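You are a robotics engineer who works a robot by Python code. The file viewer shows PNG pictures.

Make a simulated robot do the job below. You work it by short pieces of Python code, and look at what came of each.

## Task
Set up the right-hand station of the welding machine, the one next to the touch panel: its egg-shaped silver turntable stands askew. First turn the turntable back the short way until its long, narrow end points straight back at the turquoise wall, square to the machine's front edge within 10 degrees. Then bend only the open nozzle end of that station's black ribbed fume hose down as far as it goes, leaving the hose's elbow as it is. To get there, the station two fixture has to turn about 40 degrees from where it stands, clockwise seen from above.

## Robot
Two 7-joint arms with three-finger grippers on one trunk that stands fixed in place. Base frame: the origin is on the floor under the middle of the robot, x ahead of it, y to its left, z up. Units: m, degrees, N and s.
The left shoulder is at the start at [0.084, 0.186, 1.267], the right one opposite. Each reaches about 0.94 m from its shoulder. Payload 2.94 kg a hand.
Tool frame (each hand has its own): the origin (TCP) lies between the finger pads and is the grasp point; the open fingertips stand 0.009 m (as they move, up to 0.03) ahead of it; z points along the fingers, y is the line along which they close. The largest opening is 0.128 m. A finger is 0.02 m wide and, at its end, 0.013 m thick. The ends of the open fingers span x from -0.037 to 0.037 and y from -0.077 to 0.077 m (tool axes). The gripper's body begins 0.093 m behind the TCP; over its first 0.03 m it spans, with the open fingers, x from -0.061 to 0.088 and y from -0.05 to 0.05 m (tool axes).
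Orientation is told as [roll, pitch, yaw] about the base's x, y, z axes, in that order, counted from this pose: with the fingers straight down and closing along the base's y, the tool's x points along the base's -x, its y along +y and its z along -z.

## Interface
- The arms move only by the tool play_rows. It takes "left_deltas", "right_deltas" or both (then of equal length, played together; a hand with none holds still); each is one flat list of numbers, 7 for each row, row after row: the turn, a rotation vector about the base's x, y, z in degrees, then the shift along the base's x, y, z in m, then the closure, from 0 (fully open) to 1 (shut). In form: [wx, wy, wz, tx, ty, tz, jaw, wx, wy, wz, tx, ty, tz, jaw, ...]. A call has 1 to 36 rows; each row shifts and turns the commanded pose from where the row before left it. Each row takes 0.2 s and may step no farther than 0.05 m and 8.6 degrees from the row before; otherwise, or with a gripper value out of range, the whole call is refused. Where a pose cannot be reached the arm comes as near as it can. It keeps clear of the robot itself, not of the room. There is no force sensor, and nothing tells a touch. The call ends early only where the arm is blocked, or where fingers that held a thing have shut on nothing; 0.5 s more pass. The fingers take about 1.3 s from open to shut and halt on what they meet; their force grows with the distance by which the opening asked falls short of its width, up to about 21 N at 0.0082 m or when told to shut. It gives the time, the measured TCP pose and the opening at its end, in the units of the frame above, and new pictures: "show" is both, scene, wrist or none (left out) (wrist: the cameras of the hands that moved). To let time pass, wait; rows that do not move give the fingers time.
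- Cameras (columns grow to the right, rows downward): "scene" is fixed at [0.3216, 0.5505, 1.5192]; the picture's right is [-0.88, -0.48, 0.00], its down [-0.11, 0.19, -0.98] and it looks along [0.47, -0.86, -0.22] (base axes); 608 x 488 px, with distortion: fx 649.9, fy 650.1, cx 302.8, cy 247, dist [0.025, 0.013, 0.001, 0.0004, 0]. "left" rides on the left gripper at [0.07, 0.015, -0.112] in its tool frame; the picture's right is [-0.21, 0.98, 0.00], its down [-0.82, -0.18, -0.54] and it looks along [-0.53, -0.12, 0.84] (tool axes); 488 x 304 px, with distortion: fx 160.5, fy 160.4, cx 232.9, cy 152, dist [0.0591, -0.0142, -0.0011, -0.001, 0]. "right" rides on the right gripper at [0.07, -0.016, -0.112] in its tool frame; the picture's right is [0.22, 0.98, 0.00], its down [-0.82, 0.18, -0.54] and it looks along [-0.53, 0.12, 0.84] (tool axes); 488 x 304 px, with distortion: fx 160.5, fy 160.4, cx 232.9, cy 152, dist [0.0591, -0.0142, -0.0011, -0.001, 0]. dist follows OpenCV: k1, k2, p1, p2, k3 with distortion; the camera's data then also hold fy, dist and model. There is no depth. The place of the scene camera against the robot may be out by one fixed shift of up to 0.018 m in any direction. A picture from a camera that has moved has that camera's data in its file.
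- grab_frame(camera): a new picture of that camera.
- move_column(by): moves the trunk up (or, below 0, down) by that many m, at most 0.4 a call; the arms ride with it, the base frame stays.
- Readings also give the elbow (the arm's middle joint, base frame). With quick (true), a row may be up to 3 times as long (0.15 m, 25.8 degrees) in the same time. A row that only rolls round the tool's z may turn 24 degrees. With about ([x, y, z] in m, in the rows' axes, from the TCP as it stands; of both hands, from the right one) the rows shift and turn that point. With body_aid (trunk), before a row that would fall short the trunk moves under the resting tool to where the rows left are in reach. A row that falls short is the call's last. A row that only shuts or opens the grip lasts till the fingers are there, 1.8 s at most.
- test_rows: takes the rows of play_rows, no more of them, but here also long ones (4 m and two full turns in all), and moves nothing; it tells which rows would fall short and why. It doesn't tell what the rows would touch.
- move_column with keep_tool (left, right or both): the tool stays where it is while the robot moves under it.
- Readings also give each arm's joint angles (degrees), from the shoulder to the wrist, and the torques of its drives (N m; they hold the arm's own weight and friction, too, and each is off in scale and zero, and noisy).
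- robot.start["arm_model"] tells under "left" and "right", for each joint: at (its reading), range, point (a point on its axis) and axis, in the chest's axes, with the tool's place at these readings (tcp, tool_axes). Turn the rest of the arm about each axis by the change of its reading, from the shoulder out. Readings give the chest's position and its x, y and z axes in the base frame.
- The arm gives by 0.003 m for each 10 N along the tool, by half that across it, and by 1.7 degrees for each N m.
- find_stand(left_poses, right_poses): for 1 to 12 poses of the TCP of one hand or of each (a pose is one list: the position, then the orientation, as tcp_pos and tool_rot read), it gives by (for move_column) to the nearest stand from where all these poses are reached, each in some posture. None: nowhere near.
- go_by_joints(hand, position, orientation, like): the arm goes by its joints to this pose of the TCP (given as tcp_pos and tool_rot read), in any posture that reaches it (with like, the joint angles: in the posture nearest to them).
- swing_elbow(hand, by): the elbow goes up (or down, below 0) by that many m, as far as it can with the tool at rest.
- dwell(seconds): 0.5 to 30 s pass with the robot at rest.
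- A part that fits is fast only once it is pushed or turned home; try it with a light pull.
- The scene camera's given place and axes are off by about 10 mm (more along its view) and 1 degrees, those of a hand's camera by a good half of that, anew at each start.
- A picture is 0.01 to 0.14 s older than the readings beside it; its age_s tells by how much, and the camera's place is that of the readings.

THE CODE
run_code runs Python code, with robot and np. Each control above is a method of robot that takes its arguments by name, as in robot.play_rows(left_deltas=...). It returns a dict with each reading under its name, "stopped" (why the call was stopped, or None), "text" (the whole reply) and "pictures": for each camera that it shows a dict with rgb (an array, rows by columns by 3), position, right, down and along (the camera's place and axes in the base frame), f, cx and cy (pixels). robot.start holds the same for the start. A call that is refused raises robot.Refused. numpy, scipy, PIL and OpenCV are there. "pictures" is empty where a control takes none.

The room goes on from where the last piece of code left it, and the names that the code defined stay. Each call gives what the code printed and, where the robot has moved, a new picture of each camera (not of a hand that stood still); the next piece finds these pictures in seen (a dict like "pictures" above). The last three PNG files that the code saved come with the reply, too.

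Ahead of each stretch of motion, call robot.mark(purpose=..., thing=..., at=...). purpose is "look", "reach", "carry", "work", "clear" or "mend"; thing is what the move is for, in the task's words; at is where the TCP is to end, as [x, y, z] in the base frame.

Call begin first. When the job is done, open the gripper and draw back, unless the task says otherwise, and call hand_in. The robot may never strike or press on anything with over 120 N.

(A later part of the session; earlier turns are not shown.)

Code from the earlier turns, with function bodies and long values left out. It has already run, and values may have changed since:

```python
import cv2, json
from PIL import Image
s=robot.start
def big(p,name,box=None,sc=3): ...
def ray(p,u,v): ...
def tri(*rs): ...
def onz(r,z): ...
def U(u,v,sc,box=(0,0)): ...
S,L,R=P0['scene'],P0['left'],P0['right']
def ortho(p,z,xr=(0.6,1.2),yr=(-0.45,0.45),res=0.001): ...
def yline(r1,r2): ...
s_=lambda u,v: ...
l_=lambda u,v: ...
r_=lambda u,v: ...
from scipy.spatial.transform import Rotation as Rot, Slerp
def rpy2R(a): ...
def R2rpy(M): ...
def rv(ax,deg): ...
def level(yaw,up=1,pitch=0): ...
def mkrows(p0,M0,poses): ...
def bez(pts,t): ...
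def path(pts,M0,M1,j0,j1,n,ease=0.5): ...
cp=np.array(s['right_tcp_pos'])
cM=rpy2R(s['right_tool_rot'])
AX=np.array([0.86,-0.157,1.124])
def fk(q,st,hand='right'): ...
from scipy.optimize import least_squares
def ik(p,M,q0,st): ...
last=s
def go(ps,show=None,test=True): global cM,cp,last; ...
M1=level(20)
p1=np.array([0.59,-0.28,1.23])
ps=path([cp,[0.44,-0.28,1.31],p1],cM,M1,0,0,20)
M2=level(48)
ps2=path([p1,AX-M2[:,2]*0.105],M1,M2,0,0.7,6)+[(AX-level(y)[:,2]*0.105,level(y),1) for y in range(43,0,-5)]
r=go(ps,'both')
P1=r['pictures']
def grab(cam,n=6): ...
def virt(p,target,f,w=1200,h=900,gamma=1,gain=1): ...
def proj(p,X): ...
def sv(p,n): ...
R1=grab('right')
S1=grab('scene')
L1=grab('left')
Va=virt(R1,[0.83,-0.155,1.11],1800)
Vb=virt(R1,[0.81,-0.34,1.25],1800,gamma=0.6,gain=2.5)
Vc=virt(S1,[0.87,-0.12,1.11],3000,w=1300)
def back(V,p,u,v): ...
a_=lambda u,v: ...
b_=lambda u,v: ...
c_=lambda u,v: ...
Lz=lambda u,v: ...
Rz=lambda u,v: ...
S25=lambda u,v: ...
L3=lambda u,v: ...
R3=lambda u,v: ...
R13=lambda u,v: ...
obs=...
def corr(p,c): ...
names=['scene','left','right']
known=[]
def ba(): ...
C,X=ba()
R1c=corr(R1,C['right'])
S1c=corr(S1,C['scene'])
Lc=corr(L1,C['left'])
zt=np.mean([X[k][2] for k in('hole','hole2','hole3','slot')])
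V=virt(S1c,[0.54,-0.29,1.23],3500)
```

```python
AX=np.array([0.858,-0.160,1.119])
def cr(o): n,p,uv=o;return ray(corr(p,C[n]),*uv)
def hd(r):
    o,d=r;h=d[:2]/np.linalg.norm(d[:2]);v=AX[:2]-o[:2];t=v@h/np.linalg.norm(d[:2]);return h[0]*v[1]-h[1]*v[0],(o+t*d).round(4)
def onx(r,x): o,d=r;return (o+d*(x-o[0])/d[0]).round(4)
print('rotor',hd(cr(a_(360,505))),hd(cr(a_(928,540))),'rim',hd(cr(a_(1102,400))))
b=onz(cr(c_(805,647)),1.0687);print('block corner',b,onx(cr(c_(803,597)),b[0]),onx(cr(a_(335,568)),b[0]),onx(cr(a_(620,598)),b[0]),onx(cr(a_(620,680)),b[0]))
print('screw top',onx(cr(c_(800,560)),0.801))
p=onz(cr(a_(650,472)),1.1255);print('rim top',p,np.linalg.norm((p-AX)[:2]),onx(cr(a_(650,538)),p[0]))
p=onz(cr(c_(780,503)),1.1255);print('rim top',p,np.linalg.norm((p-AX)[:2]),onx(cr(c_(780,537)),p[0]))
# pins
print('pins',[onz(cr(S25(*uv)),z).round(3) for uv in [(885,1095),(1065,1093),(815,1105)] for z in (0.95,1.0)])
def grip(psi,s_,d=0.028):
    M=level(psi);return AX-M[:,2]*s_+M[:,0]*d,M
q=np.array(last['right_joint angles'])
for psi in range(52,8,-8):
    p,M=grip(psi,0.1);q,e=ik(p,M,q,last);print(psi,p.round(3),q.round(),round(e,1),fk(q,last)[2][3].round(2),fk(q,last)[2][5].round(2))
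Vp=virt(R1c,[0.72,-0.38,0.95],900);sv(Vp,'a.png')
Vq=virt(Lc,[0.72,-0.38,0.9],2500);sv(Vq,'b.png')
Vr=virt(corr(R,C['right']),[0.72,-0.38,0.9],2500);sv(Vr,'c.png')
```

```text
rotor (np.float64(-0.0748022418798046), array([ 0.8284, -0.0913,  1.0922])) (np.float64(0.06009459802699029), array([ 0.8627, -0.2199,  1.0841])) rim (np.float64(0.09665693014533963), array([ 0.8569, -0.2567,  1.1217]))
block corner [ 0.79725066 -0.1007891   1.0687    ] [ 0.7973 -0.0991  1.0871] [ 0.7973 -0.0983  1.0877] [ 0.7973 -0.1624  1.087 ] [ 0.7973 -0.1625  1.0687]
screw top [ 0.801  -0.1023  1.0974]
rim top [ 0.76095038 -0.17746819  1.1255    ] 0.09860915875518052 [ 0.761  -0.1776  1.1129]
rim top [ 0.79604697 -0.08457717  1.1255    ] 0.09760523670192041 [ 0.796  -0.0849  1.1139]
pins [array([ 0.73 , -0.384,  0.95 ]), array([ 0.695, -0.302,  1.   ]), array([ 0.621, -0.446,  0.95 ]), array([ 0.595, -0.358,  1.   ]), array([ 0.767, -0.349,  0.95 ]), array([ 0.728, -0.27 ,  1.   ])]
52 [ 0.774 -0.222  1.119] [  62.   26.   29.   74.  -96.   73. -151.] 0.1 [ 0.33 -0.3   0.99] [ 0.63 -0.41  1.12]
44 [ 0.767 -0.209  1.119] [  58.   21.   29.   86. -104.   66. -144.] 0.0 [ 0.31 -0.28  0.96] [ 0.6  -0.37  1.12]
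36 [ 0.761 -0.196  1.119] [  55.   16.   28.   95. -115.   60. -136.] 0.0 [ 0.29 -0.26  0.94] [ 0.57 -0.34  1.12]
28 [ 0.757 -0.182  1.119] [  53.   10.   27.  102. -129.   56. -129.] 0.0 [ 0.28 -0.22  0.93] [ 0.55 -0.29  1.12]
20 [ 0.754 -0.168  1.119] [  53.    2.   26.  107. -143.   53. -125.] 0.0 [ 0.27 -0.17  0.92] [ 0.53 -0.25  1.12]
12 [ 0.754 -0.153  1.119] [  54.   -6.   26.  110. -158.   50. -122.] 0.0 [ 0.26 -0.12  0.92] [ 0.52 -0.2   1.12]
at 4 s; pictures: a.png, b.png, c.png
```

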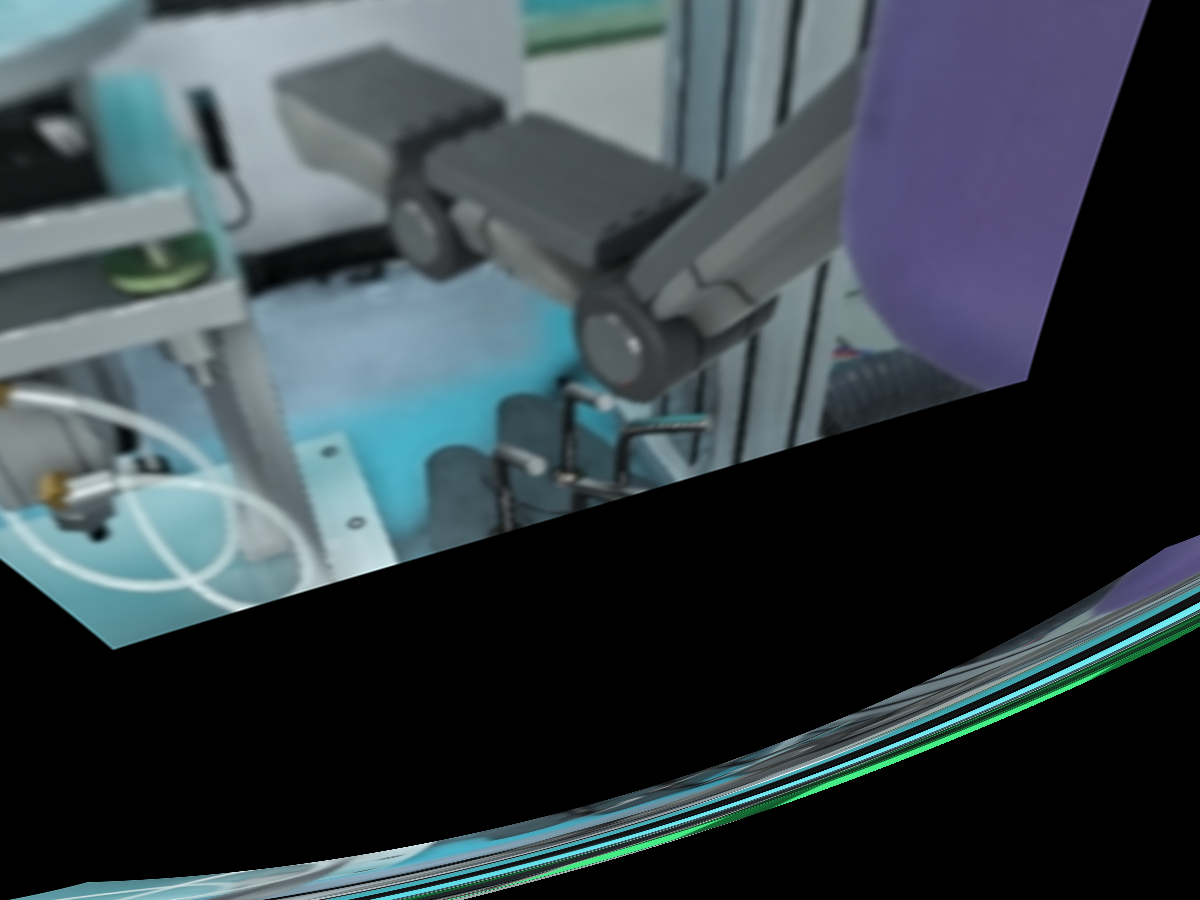

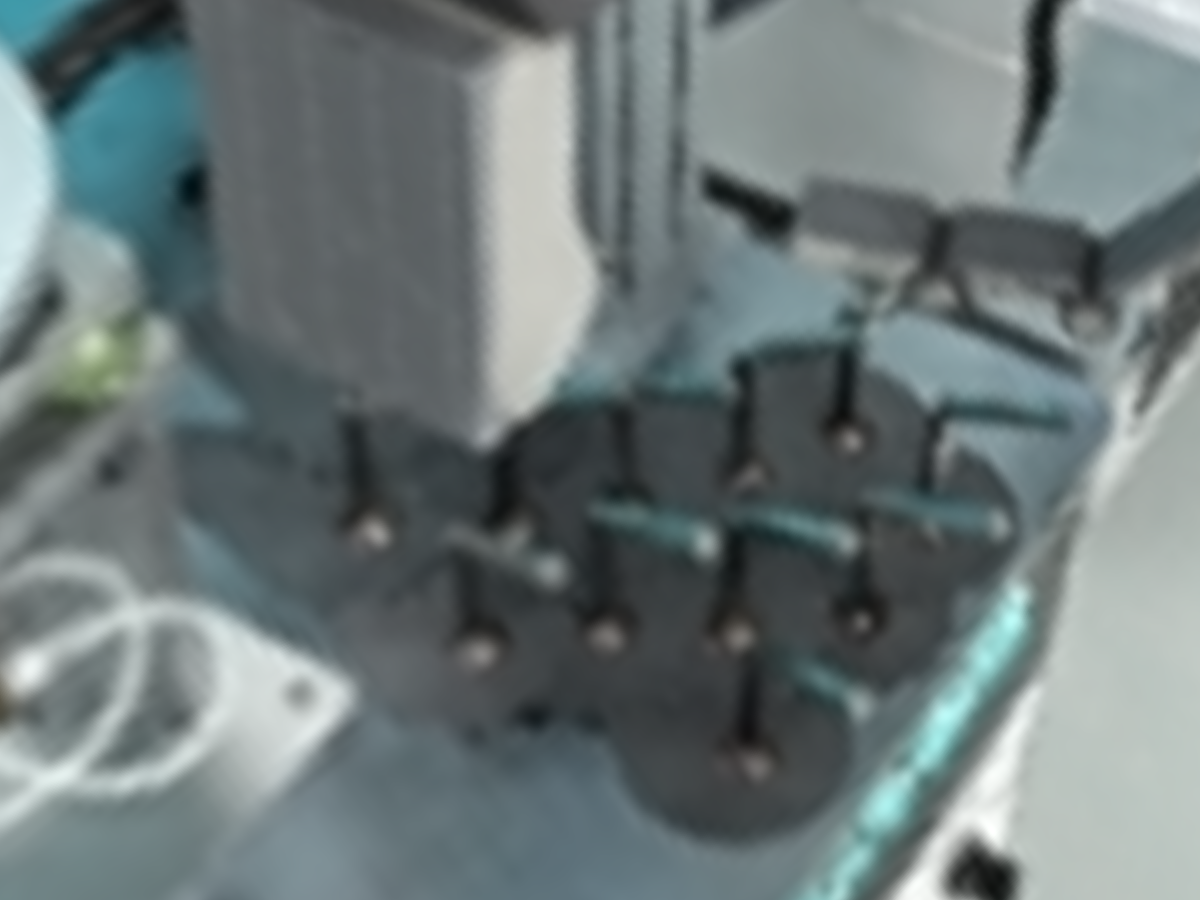

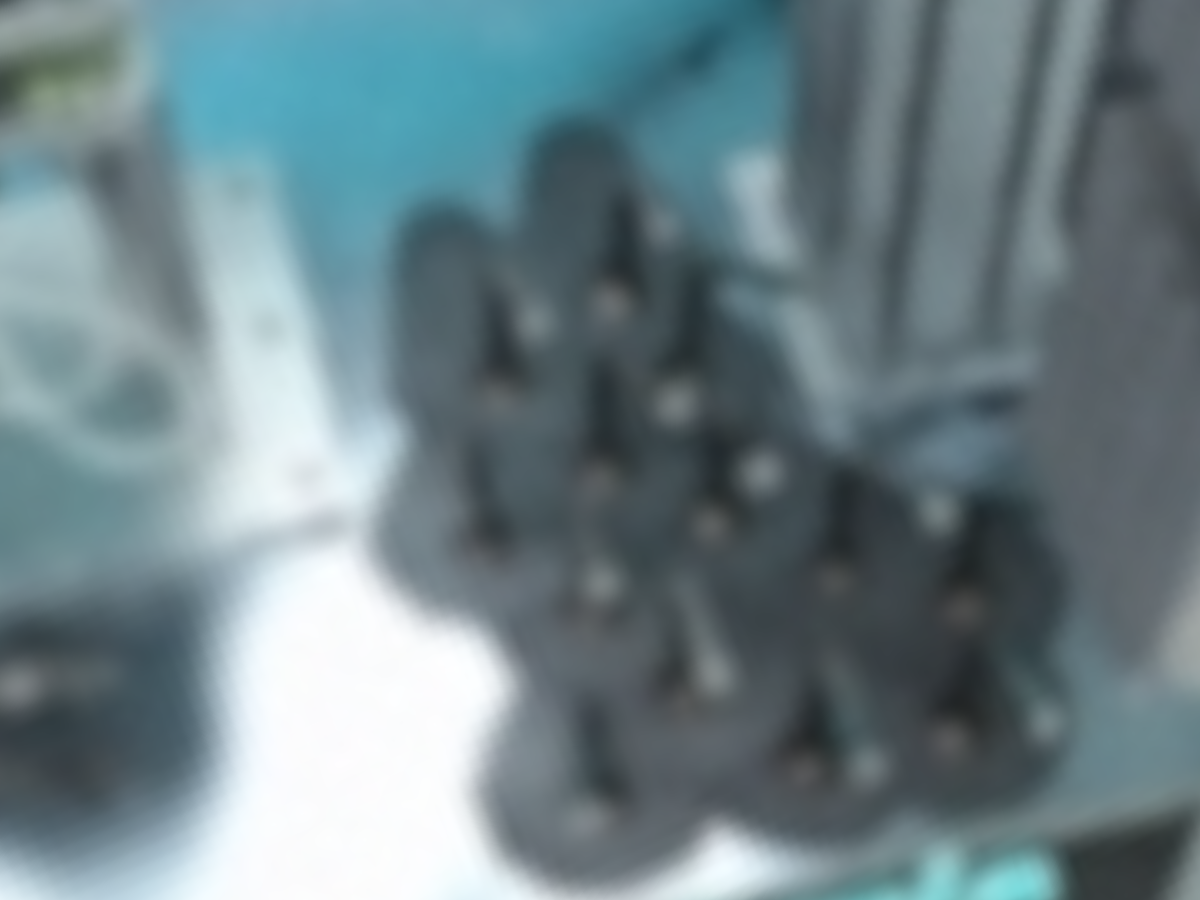

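```python
D=0.03
pa,Ma=grip(50,0.135,D);pg,_=grip(50,0.105,D)
ps=path([cp,[0.66,-0.29,1.15],pa-Ma[:,2]*0.04,pa],cM,Ma,0,0.78,10)
ps=[(p,M,min(0.78,0.78*(i+1)/6)) for i,(p,M,j) in enumerate(ps)]
ps2=[(pg,Ma,0.78)]+[(*grip(y,0.105,D),1) for y in np.arange(47,7,-3)]
print(robot.test_rows(right_deltas=mkrows(cp,cM,ps+ps2))['text'])
robot.mark(purpose='reach',thing='egg-shaped silver turntable',at=pg.round(3).tolist())
r=go(ps)
def cams():
    return corr(grab('scene',3),C['scene']),corr(grab('left',3),C['left']),corr(grab('right',3),C['right'])
Sx,Lx,Rx=cams();R2=Rx
sv(virt(Sx,[0.77,-0.22,1.12],4000),'a.png');sv(virt(Rx,[0.78,-0.21,1.12],900),'b.png');sv(virt(Lx,[0.77,-0.22,1.12],2200),'c.png')
```

```text
every row is in reach
stopped None cmd [ 0.7482 -0.2441  1.119 ] [ 90.   0. -40.]
{'t': 6.8, 'right_tcp_pos': [0.7484, -0.2444, 1.1196], 'right_tool_rot': [90.3, -0.4, -40.1], 'right_finger_gap': 0.0281, 'right_joint angles': [52.8, 36.4, 18.1, 80.9, -81.4, 61.2, -148.7], 'right_joint torques': [19.51, 14.33, 5.44, 9.25, 1.4, -1.16, 0.07], 'right_elbow': [0.2883, -0.3754, 0.9878], 'chest position': [0.0441, -0.0002, 1.2412]}
at 7 s; pictures: scene, right, a.png, b.png, c.png
```

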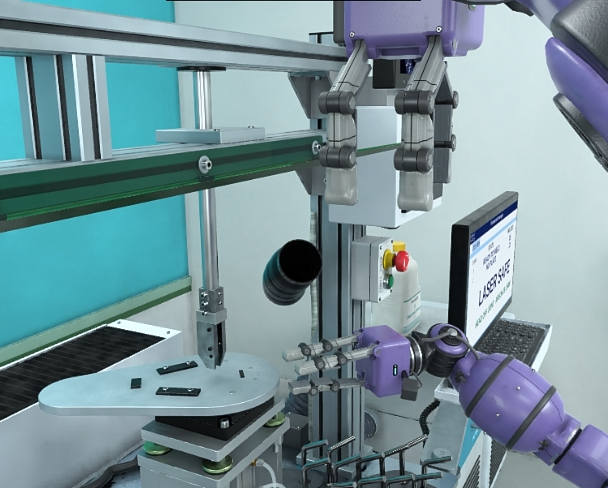

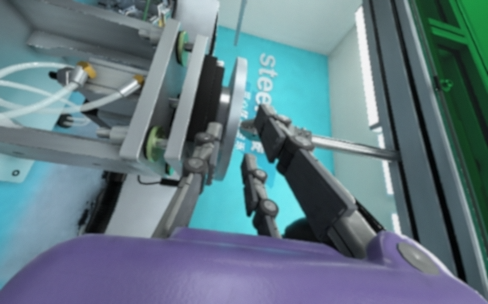

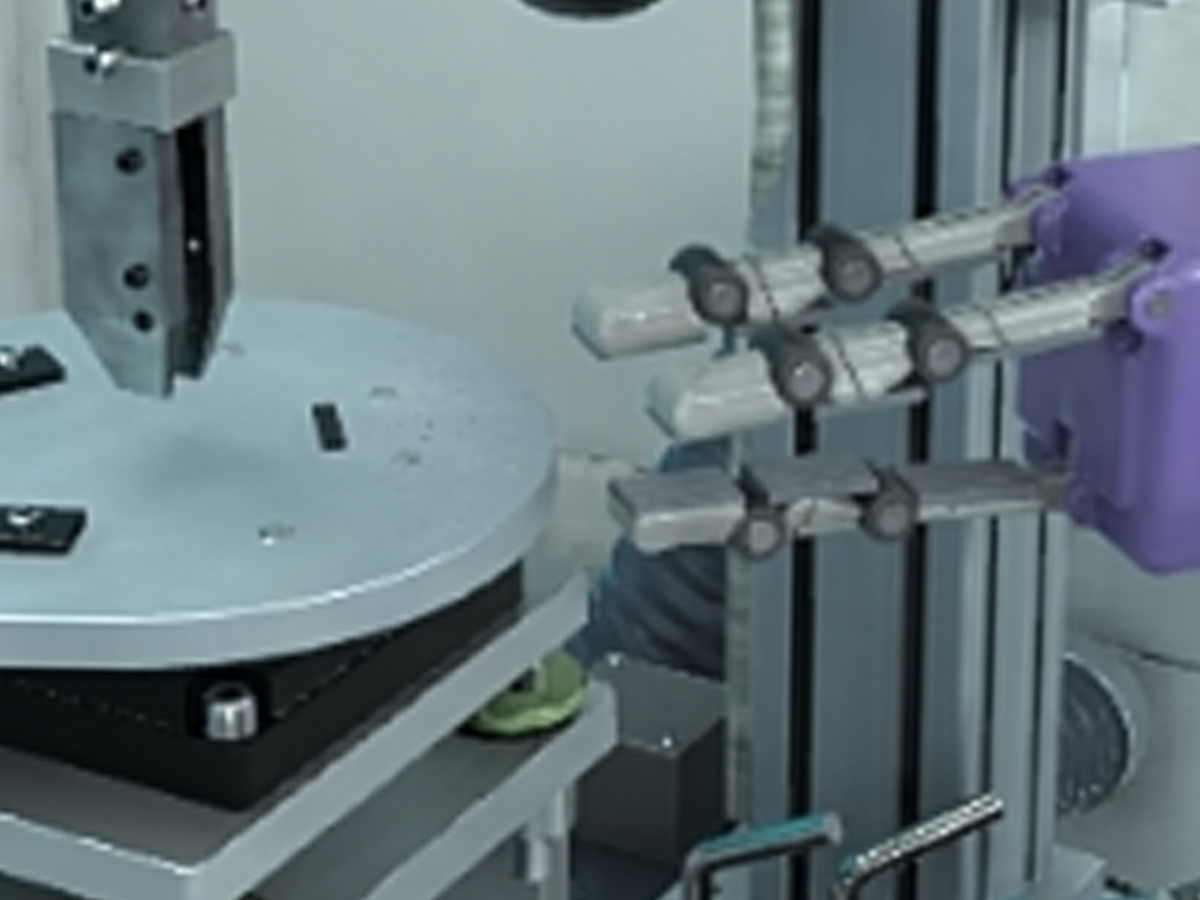

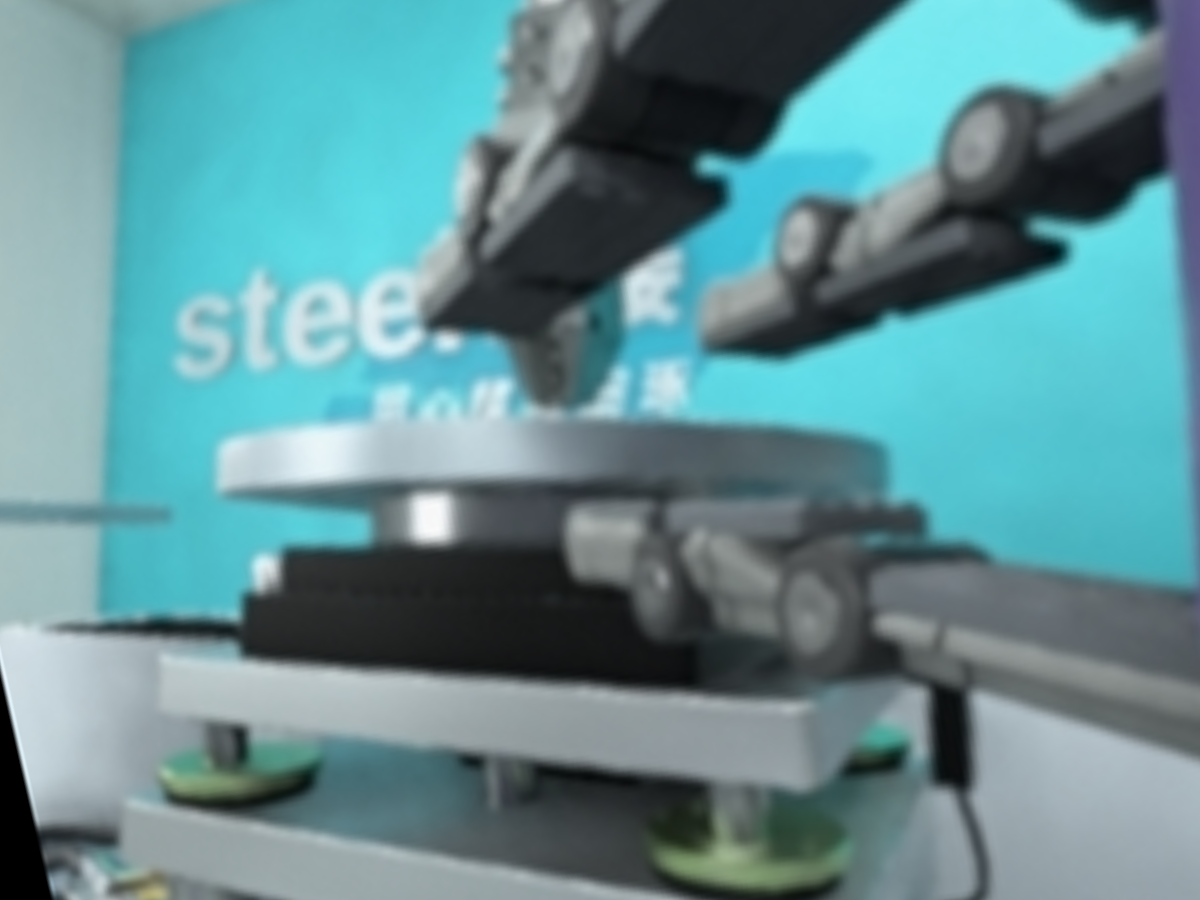

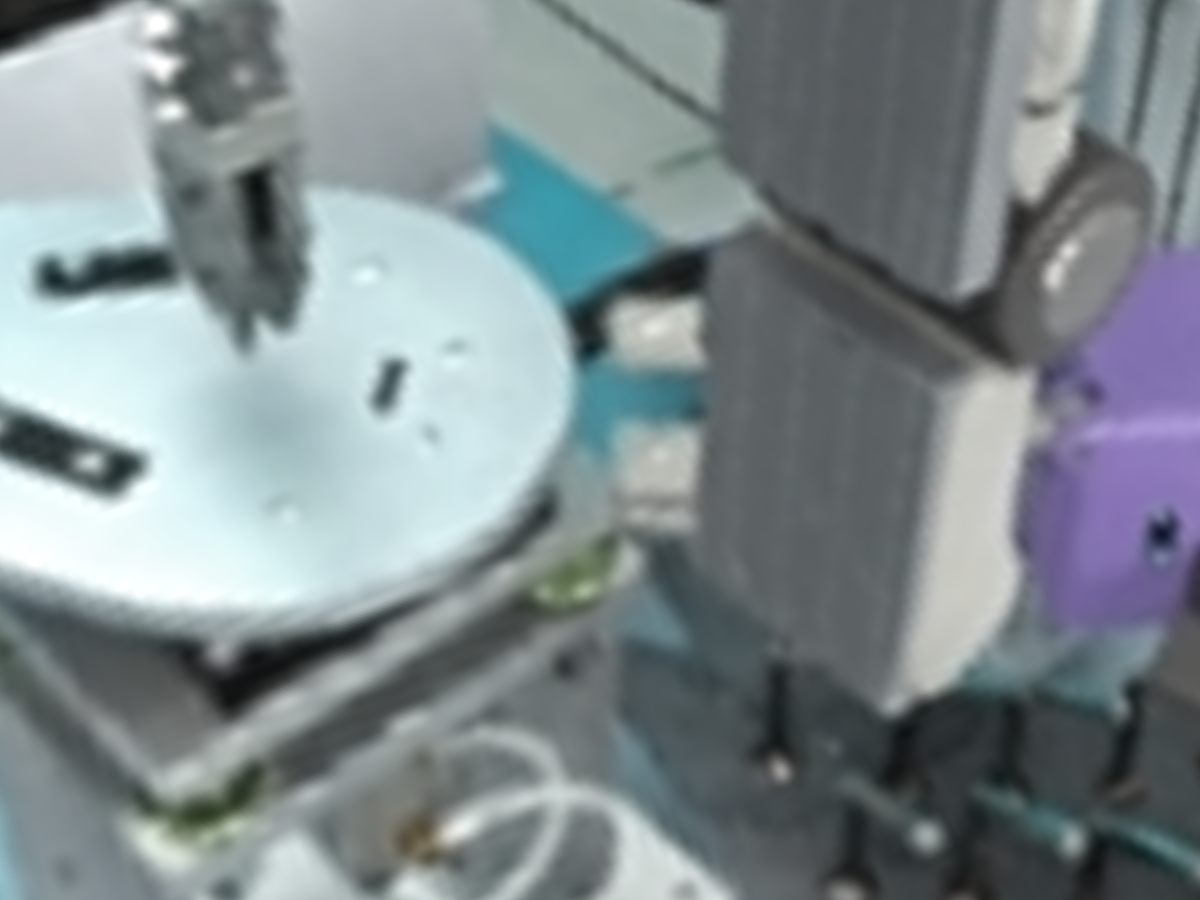

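```python
V1=virt(Sx,[0.77,-0.22,1.12],4000);V2=virt(Rx,[0.78,-0.21,1.12],900)
tp=np.array(last['right_tcp_pos']);tM=rpy2R(last['right_tool_rot'])
for a,b in [((637,512),(566,508)),((678,441),(424,326)),((603,359),(702,349))]:
    P,e=tri(ray(V1,*a),ray(V2,*b));print(P,e,(tM.T@(P-tp)).round(4))
def oncyl(r,Rr):
    o,d=r;v=o[:2]-AX[:2];a=d[:2]@d[:2];b=v@d[:2];c=v@v-Rr**2;t=(-b-np.sqrt(b*b-a*c))/a;return (o+t*d).round(4)
print(Rx['position'],oncyl(ray(V2,560,418),0.097),oncyl(ray(V2,560,486),0.097))
for uv in [(219,470),(889,475),(283,560),(372,530)]: print(hd(ray(V2,*uv)))
print(oncyl(ray(V2,500,546),0.066))
```

```text
[ 0.7564 -0.2146  1.108 ] [0.0004, 0.0004] [ 0.0132 -0.0117  0.0279]
[ 0.7362 -0.1983  1.138 ] [0.0004, 0.0004] [0.0389 0.0185 0.0275]
[ 0.7767 -0.2331  1.1382] [0.0, 0.0] [-0.0145  0.0184  0.027 ]
[ 0.61504763 -0.28747566  1.10359592] [ 0.7721 -0.205   1.1259] [ 0.7721 -0.205   1.1124]
(np.float64(-0.09590277317243665), array([ 0.7866, -0.096 ,  1.1196]))
(np.float64(0.09543402888825575), array([ 0.8702, -0.2547,  1.1188]))
(np.float64(-0.07908341561544117), array([ 0.8026, -0.1035,  1.0957]))
(np.float64(-0.055334198455696315), array([ 0.8229, -0.1172,  1.1039]))
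[ 0.7944 -0.1777  1.1001]
at 7 s; pictures: none, as the robot has not moved
```

```python
AX[2]=1.1178
pg,Mg=grip(50,0.105,D)
ps=path([cp,pg],cM,Mg,0.78,0.78,4)+[(pg,Mg,1)]
r=go(ps)
Sx,Lx,Rx=cams()
sv(virt(Sx,[0.79,-0.2,1.12],4000),'a.png');sv(virt(Rx,[0.79,-0.2,1.12],900),'b.png')
```

```text
stopped None cmd [ 0.7675 -0.2212  1.1178] [ 90.   0. -40.]
{'t': 8.7, 'right_tcp_pos': [0.7676, -0.2211, 1.1177], 'right_tool_rot': [89.8, 0.0, -39.9], 'right_finger_gap': 0.013, 'right_joint angles': [55.8, 35.3, 15.4, 78.2, -83.0, 59.7, -148.8], 'right_joint torques': [22.32, 14.1, 5.94, 9.4, 1.72, -1.29, -0.03], 'right_elbow': [0.3058, -0.3605, 0.9939], 'chest position': [0.044, -0.0003, 1.2411]}
at 9 s; pictures: scene, right, a.png, b.png
```

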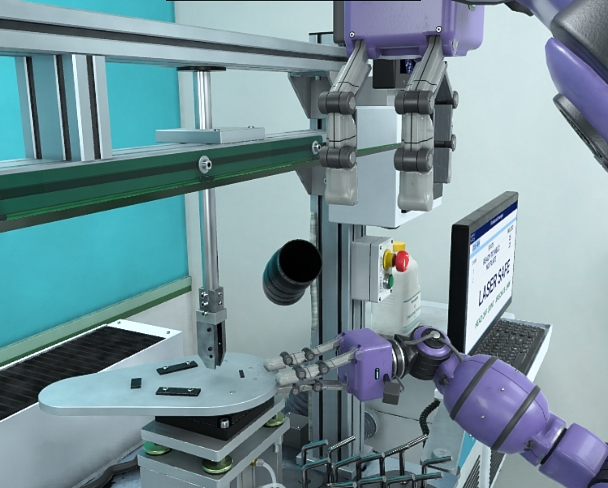

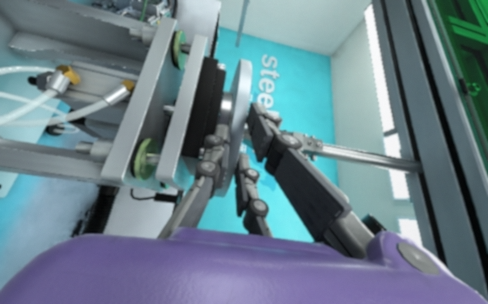

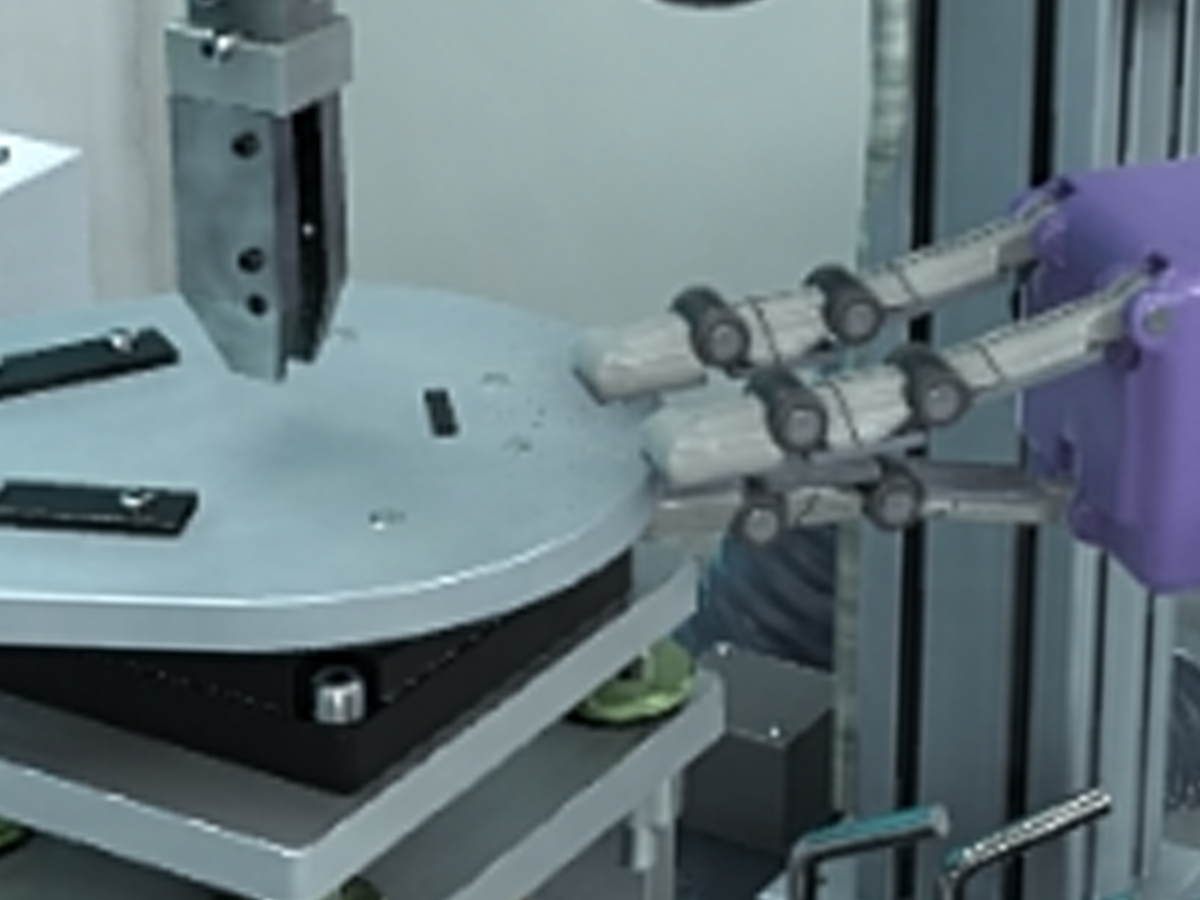

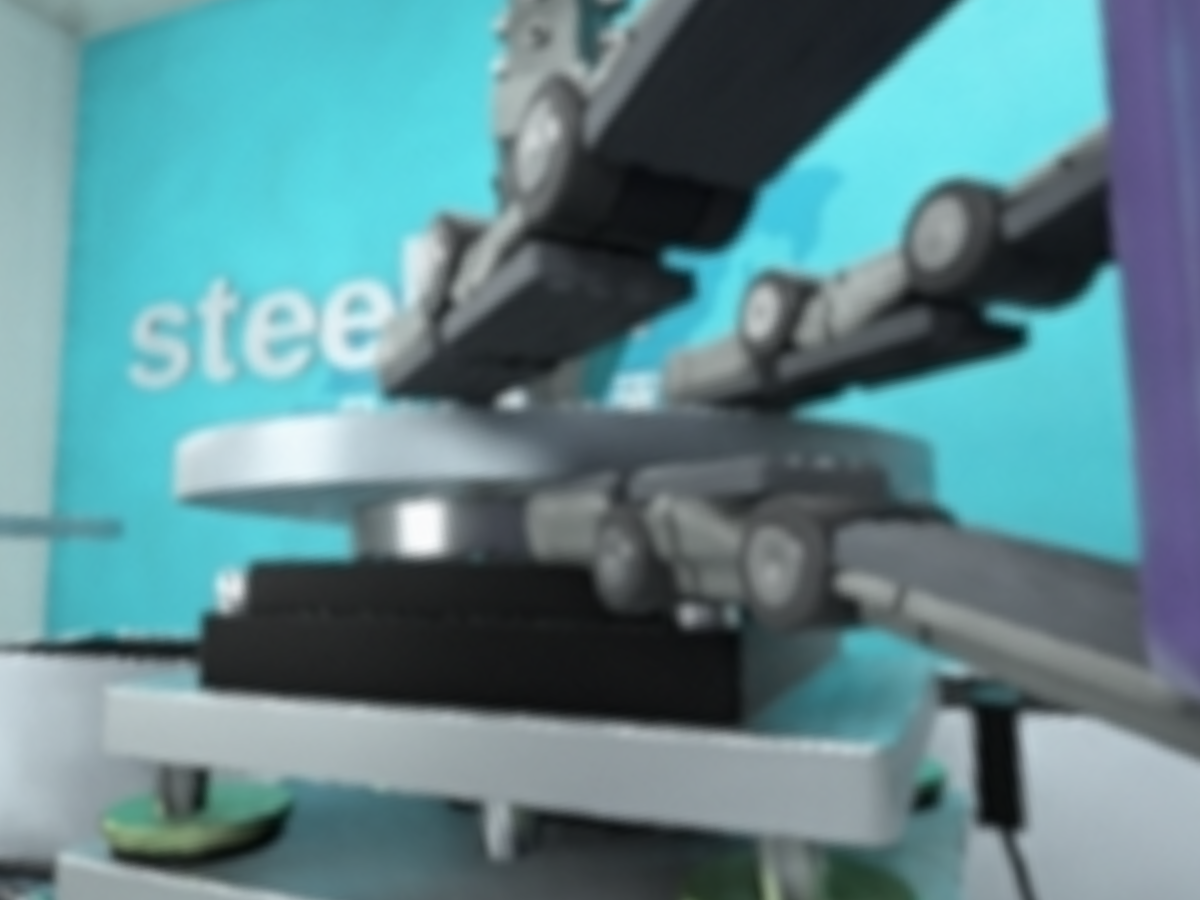

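```python
def easing(n,e=0.5): t=np.arange(1,n+1)/n;return (1-e)*t+e*(3*t*t-2*t**3)
ps=[(*grip(50-40*t,0.105,D),1) for t in easing(16)]
t_=robot.test_rows(right_deltas=mkrows(cp,cM,ps))['text'];print(t_)
if 'every row' in t_:
    robot.mark(purpose='work',thing='egg-shaped silver turntable',at=ps[-1][0].round(3).tolist())
    r=go(ps)
Sx,Lx,Rx=cams()
for n,p in zip('ab',(Sx,Lx)):
    Image.fromarray(ortho(p,zt,(0.72,1.14),(-0.36,0.04),0.0004)).save(n+'.png')
sv(virt(Rx,[0.81,-0.3,1.2],900),'c.png')
```

```text
every row is in reach
stopped None cmd [ 0.7494 -0.1487  1.1178] [ 90.   0. -80.]
{'t': 12.4, 'right_tcp_pos': [0.7494, -0.1511, 1.1171], 'right_tool_rot': [89.7, 0.0, -80.8], 'right_finger_gap': 0.013, 'right_joint angles': [51.1, -2.9, 19.1, 111.1, -165.2, 46.9, -110.9], 'right_joint torques': [21.61, 0.4, -4.57, 10.09, 1.4, -2.22, 0.04], 'right_elbow': [0.2497, -0.1384, 0.9143], 'chest position': [0.0438, -0.0006, 1.2414]}
at 12 s; pictures: scene, right, a.png, b.png, c.png
```

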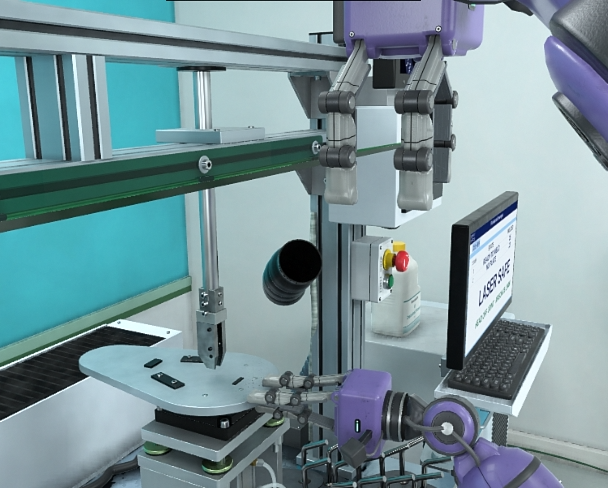

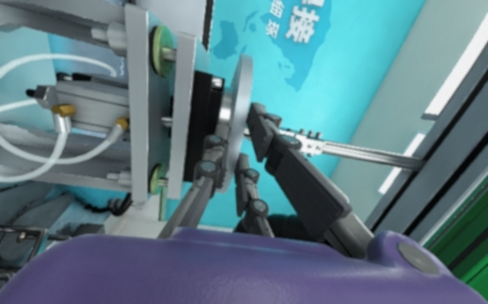

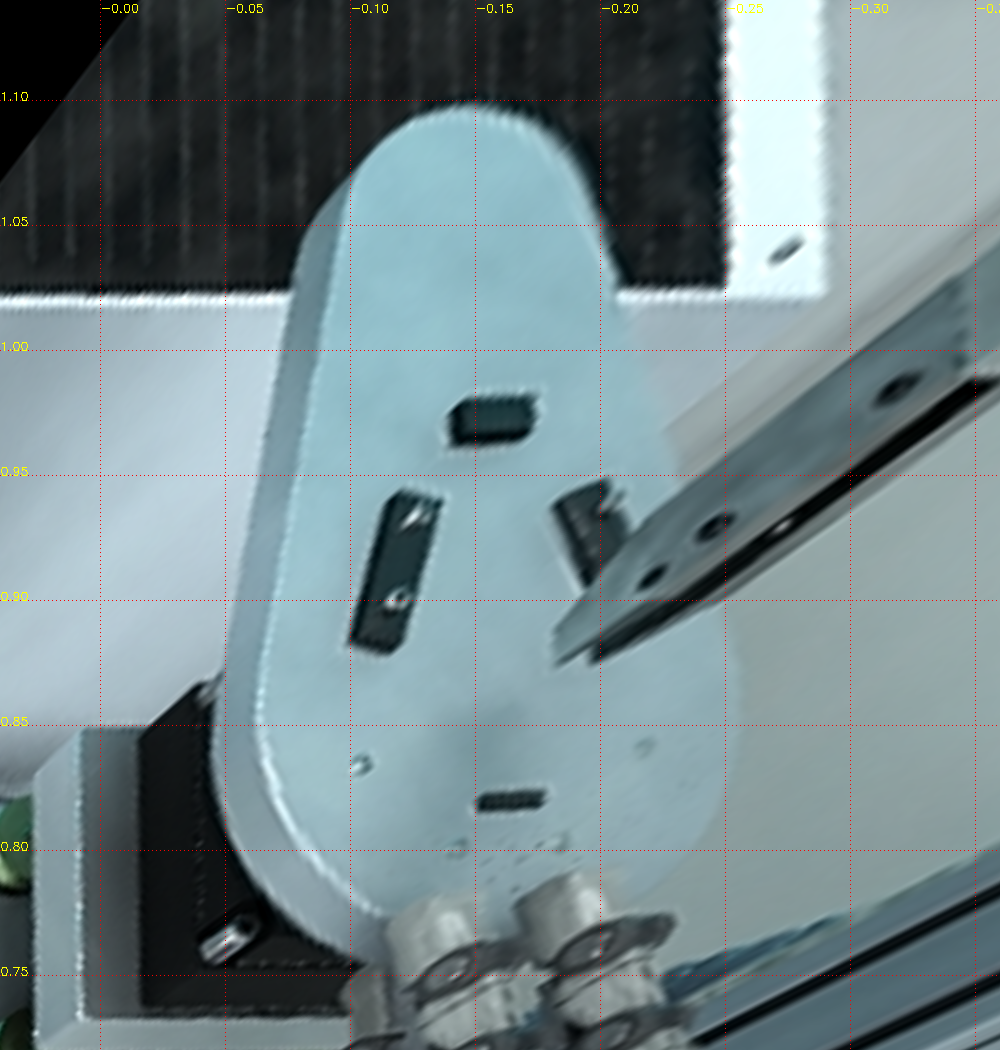

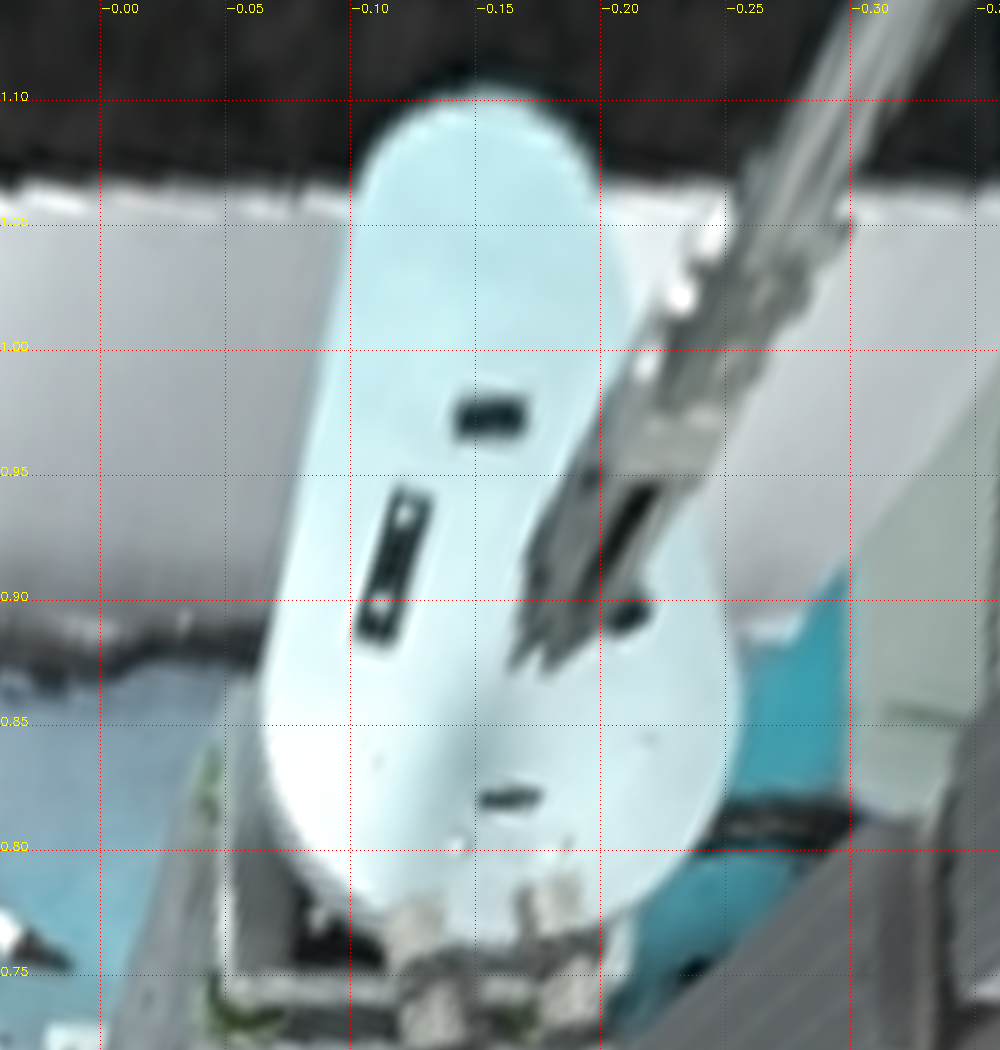

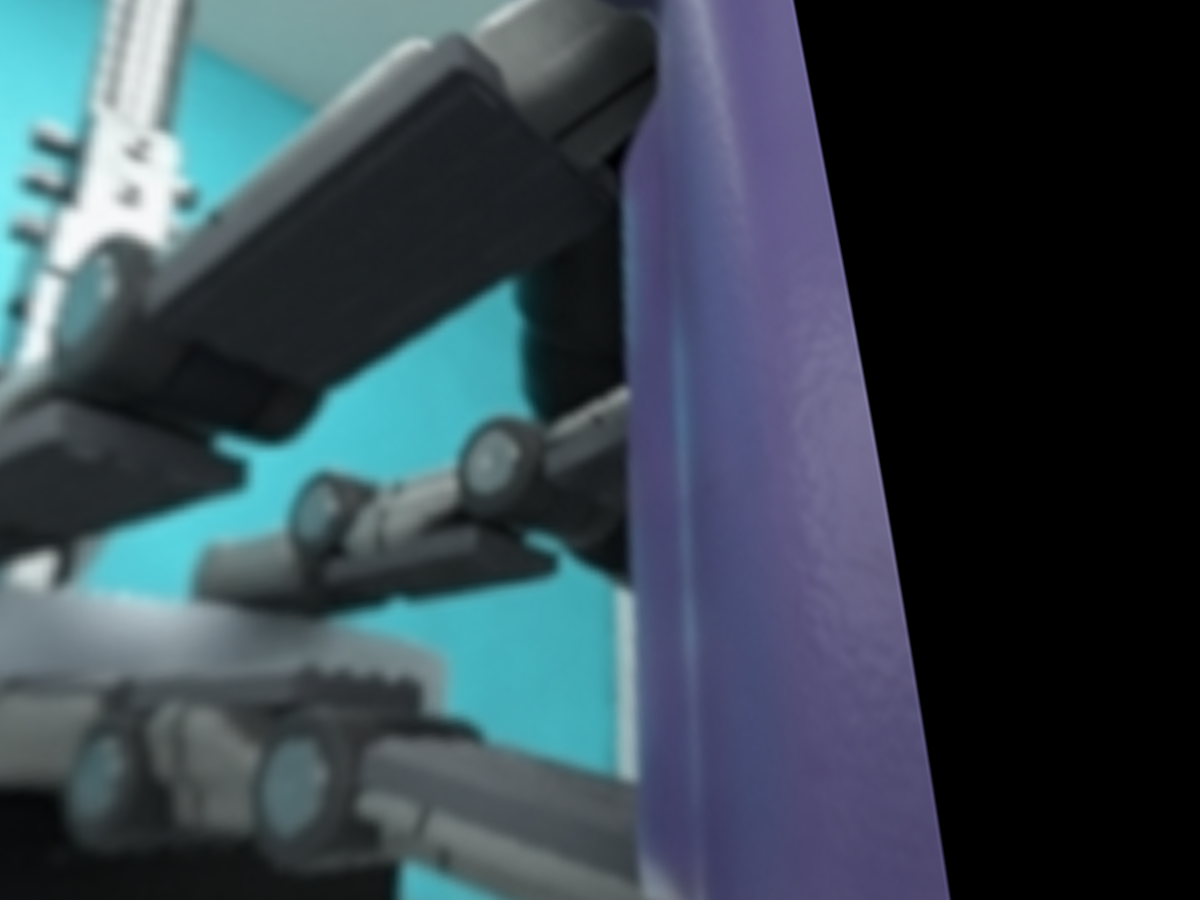

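```python
Sz=lambda u,v:('scene',S,U(u,v,8,(230,200)))
print(tri(cr(b_(785,648)),cr(Sz(435,680))))
# fit the mouth circle
rim=[cr(b_(*uv)) for uv in [(186,325),(205,258),(270,180),(350,135),(435,117),(480,140),(500,195),(215,378),(260,398)]]+[cr(Sz(*uv)) for uv in [(545,312),(640,340),(705,405),(740,500),(715,590),(650,655),(560,672),(450,630),(390,550),(385,450),(440,355)]]+[cr(Lz(*uv)) for uv in [(383,660),(360,600),(350,740),(280,780)]]
def nd(az,el): az,el=np.radians([az,el]);return np.array([np.cos(el)*np.cos(az),np.cos(el)*np.sin(az),np.sin(el)])
side=[cr(b_(*uv)) for uv in [(330,520),(420,600),(520,672),(620,745),(580,275),(660,370),(740,460)]]+[cr(Sz(*uv)) for uv in [(330,465),(285,545),(625,700)]]
def f(x):
    c=x[:3];n=nd(*x[3:5]);o=[]
    for p,d in rim:
        t=(c-p)@n/(d@n);o.append(np.linalg.norm(p+t*d-c)-x[5])
    for p,d in side:
        w=np.cross(d,n);o.append(abs((c-p)@w)/np.linalg.norm(w)-x[6])
    return np.array(o)*1000
r_=least_squares(f,[.78,-.282,1.283,130,30,.03,.03],x_scale=[.001]*3+[1,1,.001,.001]);print(r_.x.round(4),r_.fun.round(1))
mouth=r_.x[:3];nz=nd(*r_.x[3:5])
def circ(c,n,rad):
    a=np.cross(n,[0,0,1.]);a/=np.linalg.norm(a);b=np.cross(n,a);t=np.linspace(0,2*np.pi,50)[:,None];return c+rad*(np.cos(t)*a+np.sin(t)*b)
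def poly(V,P,col=(255,0,0)): cv2.polylines(V['rgb'],[proj(V,P).round().astype(np.int32)],False,col,1,cv2.LINE_AA)
for nm,p,ff in (('a',R1c,1800),('b',S1c,6000),('c',corr(R,C['right']),2500)):
    V=virt(p,[0.81,-0.34,1.25],ff,gamma=0.6,gain=1.3)
    for l in (0,0.04,0.08,0.12,0.14): poly(V,circ(mouth-nz*l,nz,0.032))
    poly(V,[mouth,mouth-nz*.14]);sv(V,nm+'.png')
```

```text
(array([ 0.8738, -0.397 ,  1.207 ]), [0.0039, 0.0039])
[ 7.800000e-01 -2.803000e-01  1.282700e+00  1.340228e+02  2.751950e+01
  3.440000e-02  3.500000e-02] [-0.5  0.8  0.1 -2.2 -1.  -0.5  0.6 -3.6 -3.6  1.8  1.2  0.5  1.3  0.5
  0.6  0.   0.3  0.8  0.2  0.7  0.8  1.1  1.1 -1.2  1.5  1.8 -0.7 -3.4
 -2.4 -1.8 -0.5  2.8 -0.4  3.2]
at 12 s; pictures: a.png, b.png, c.png
```

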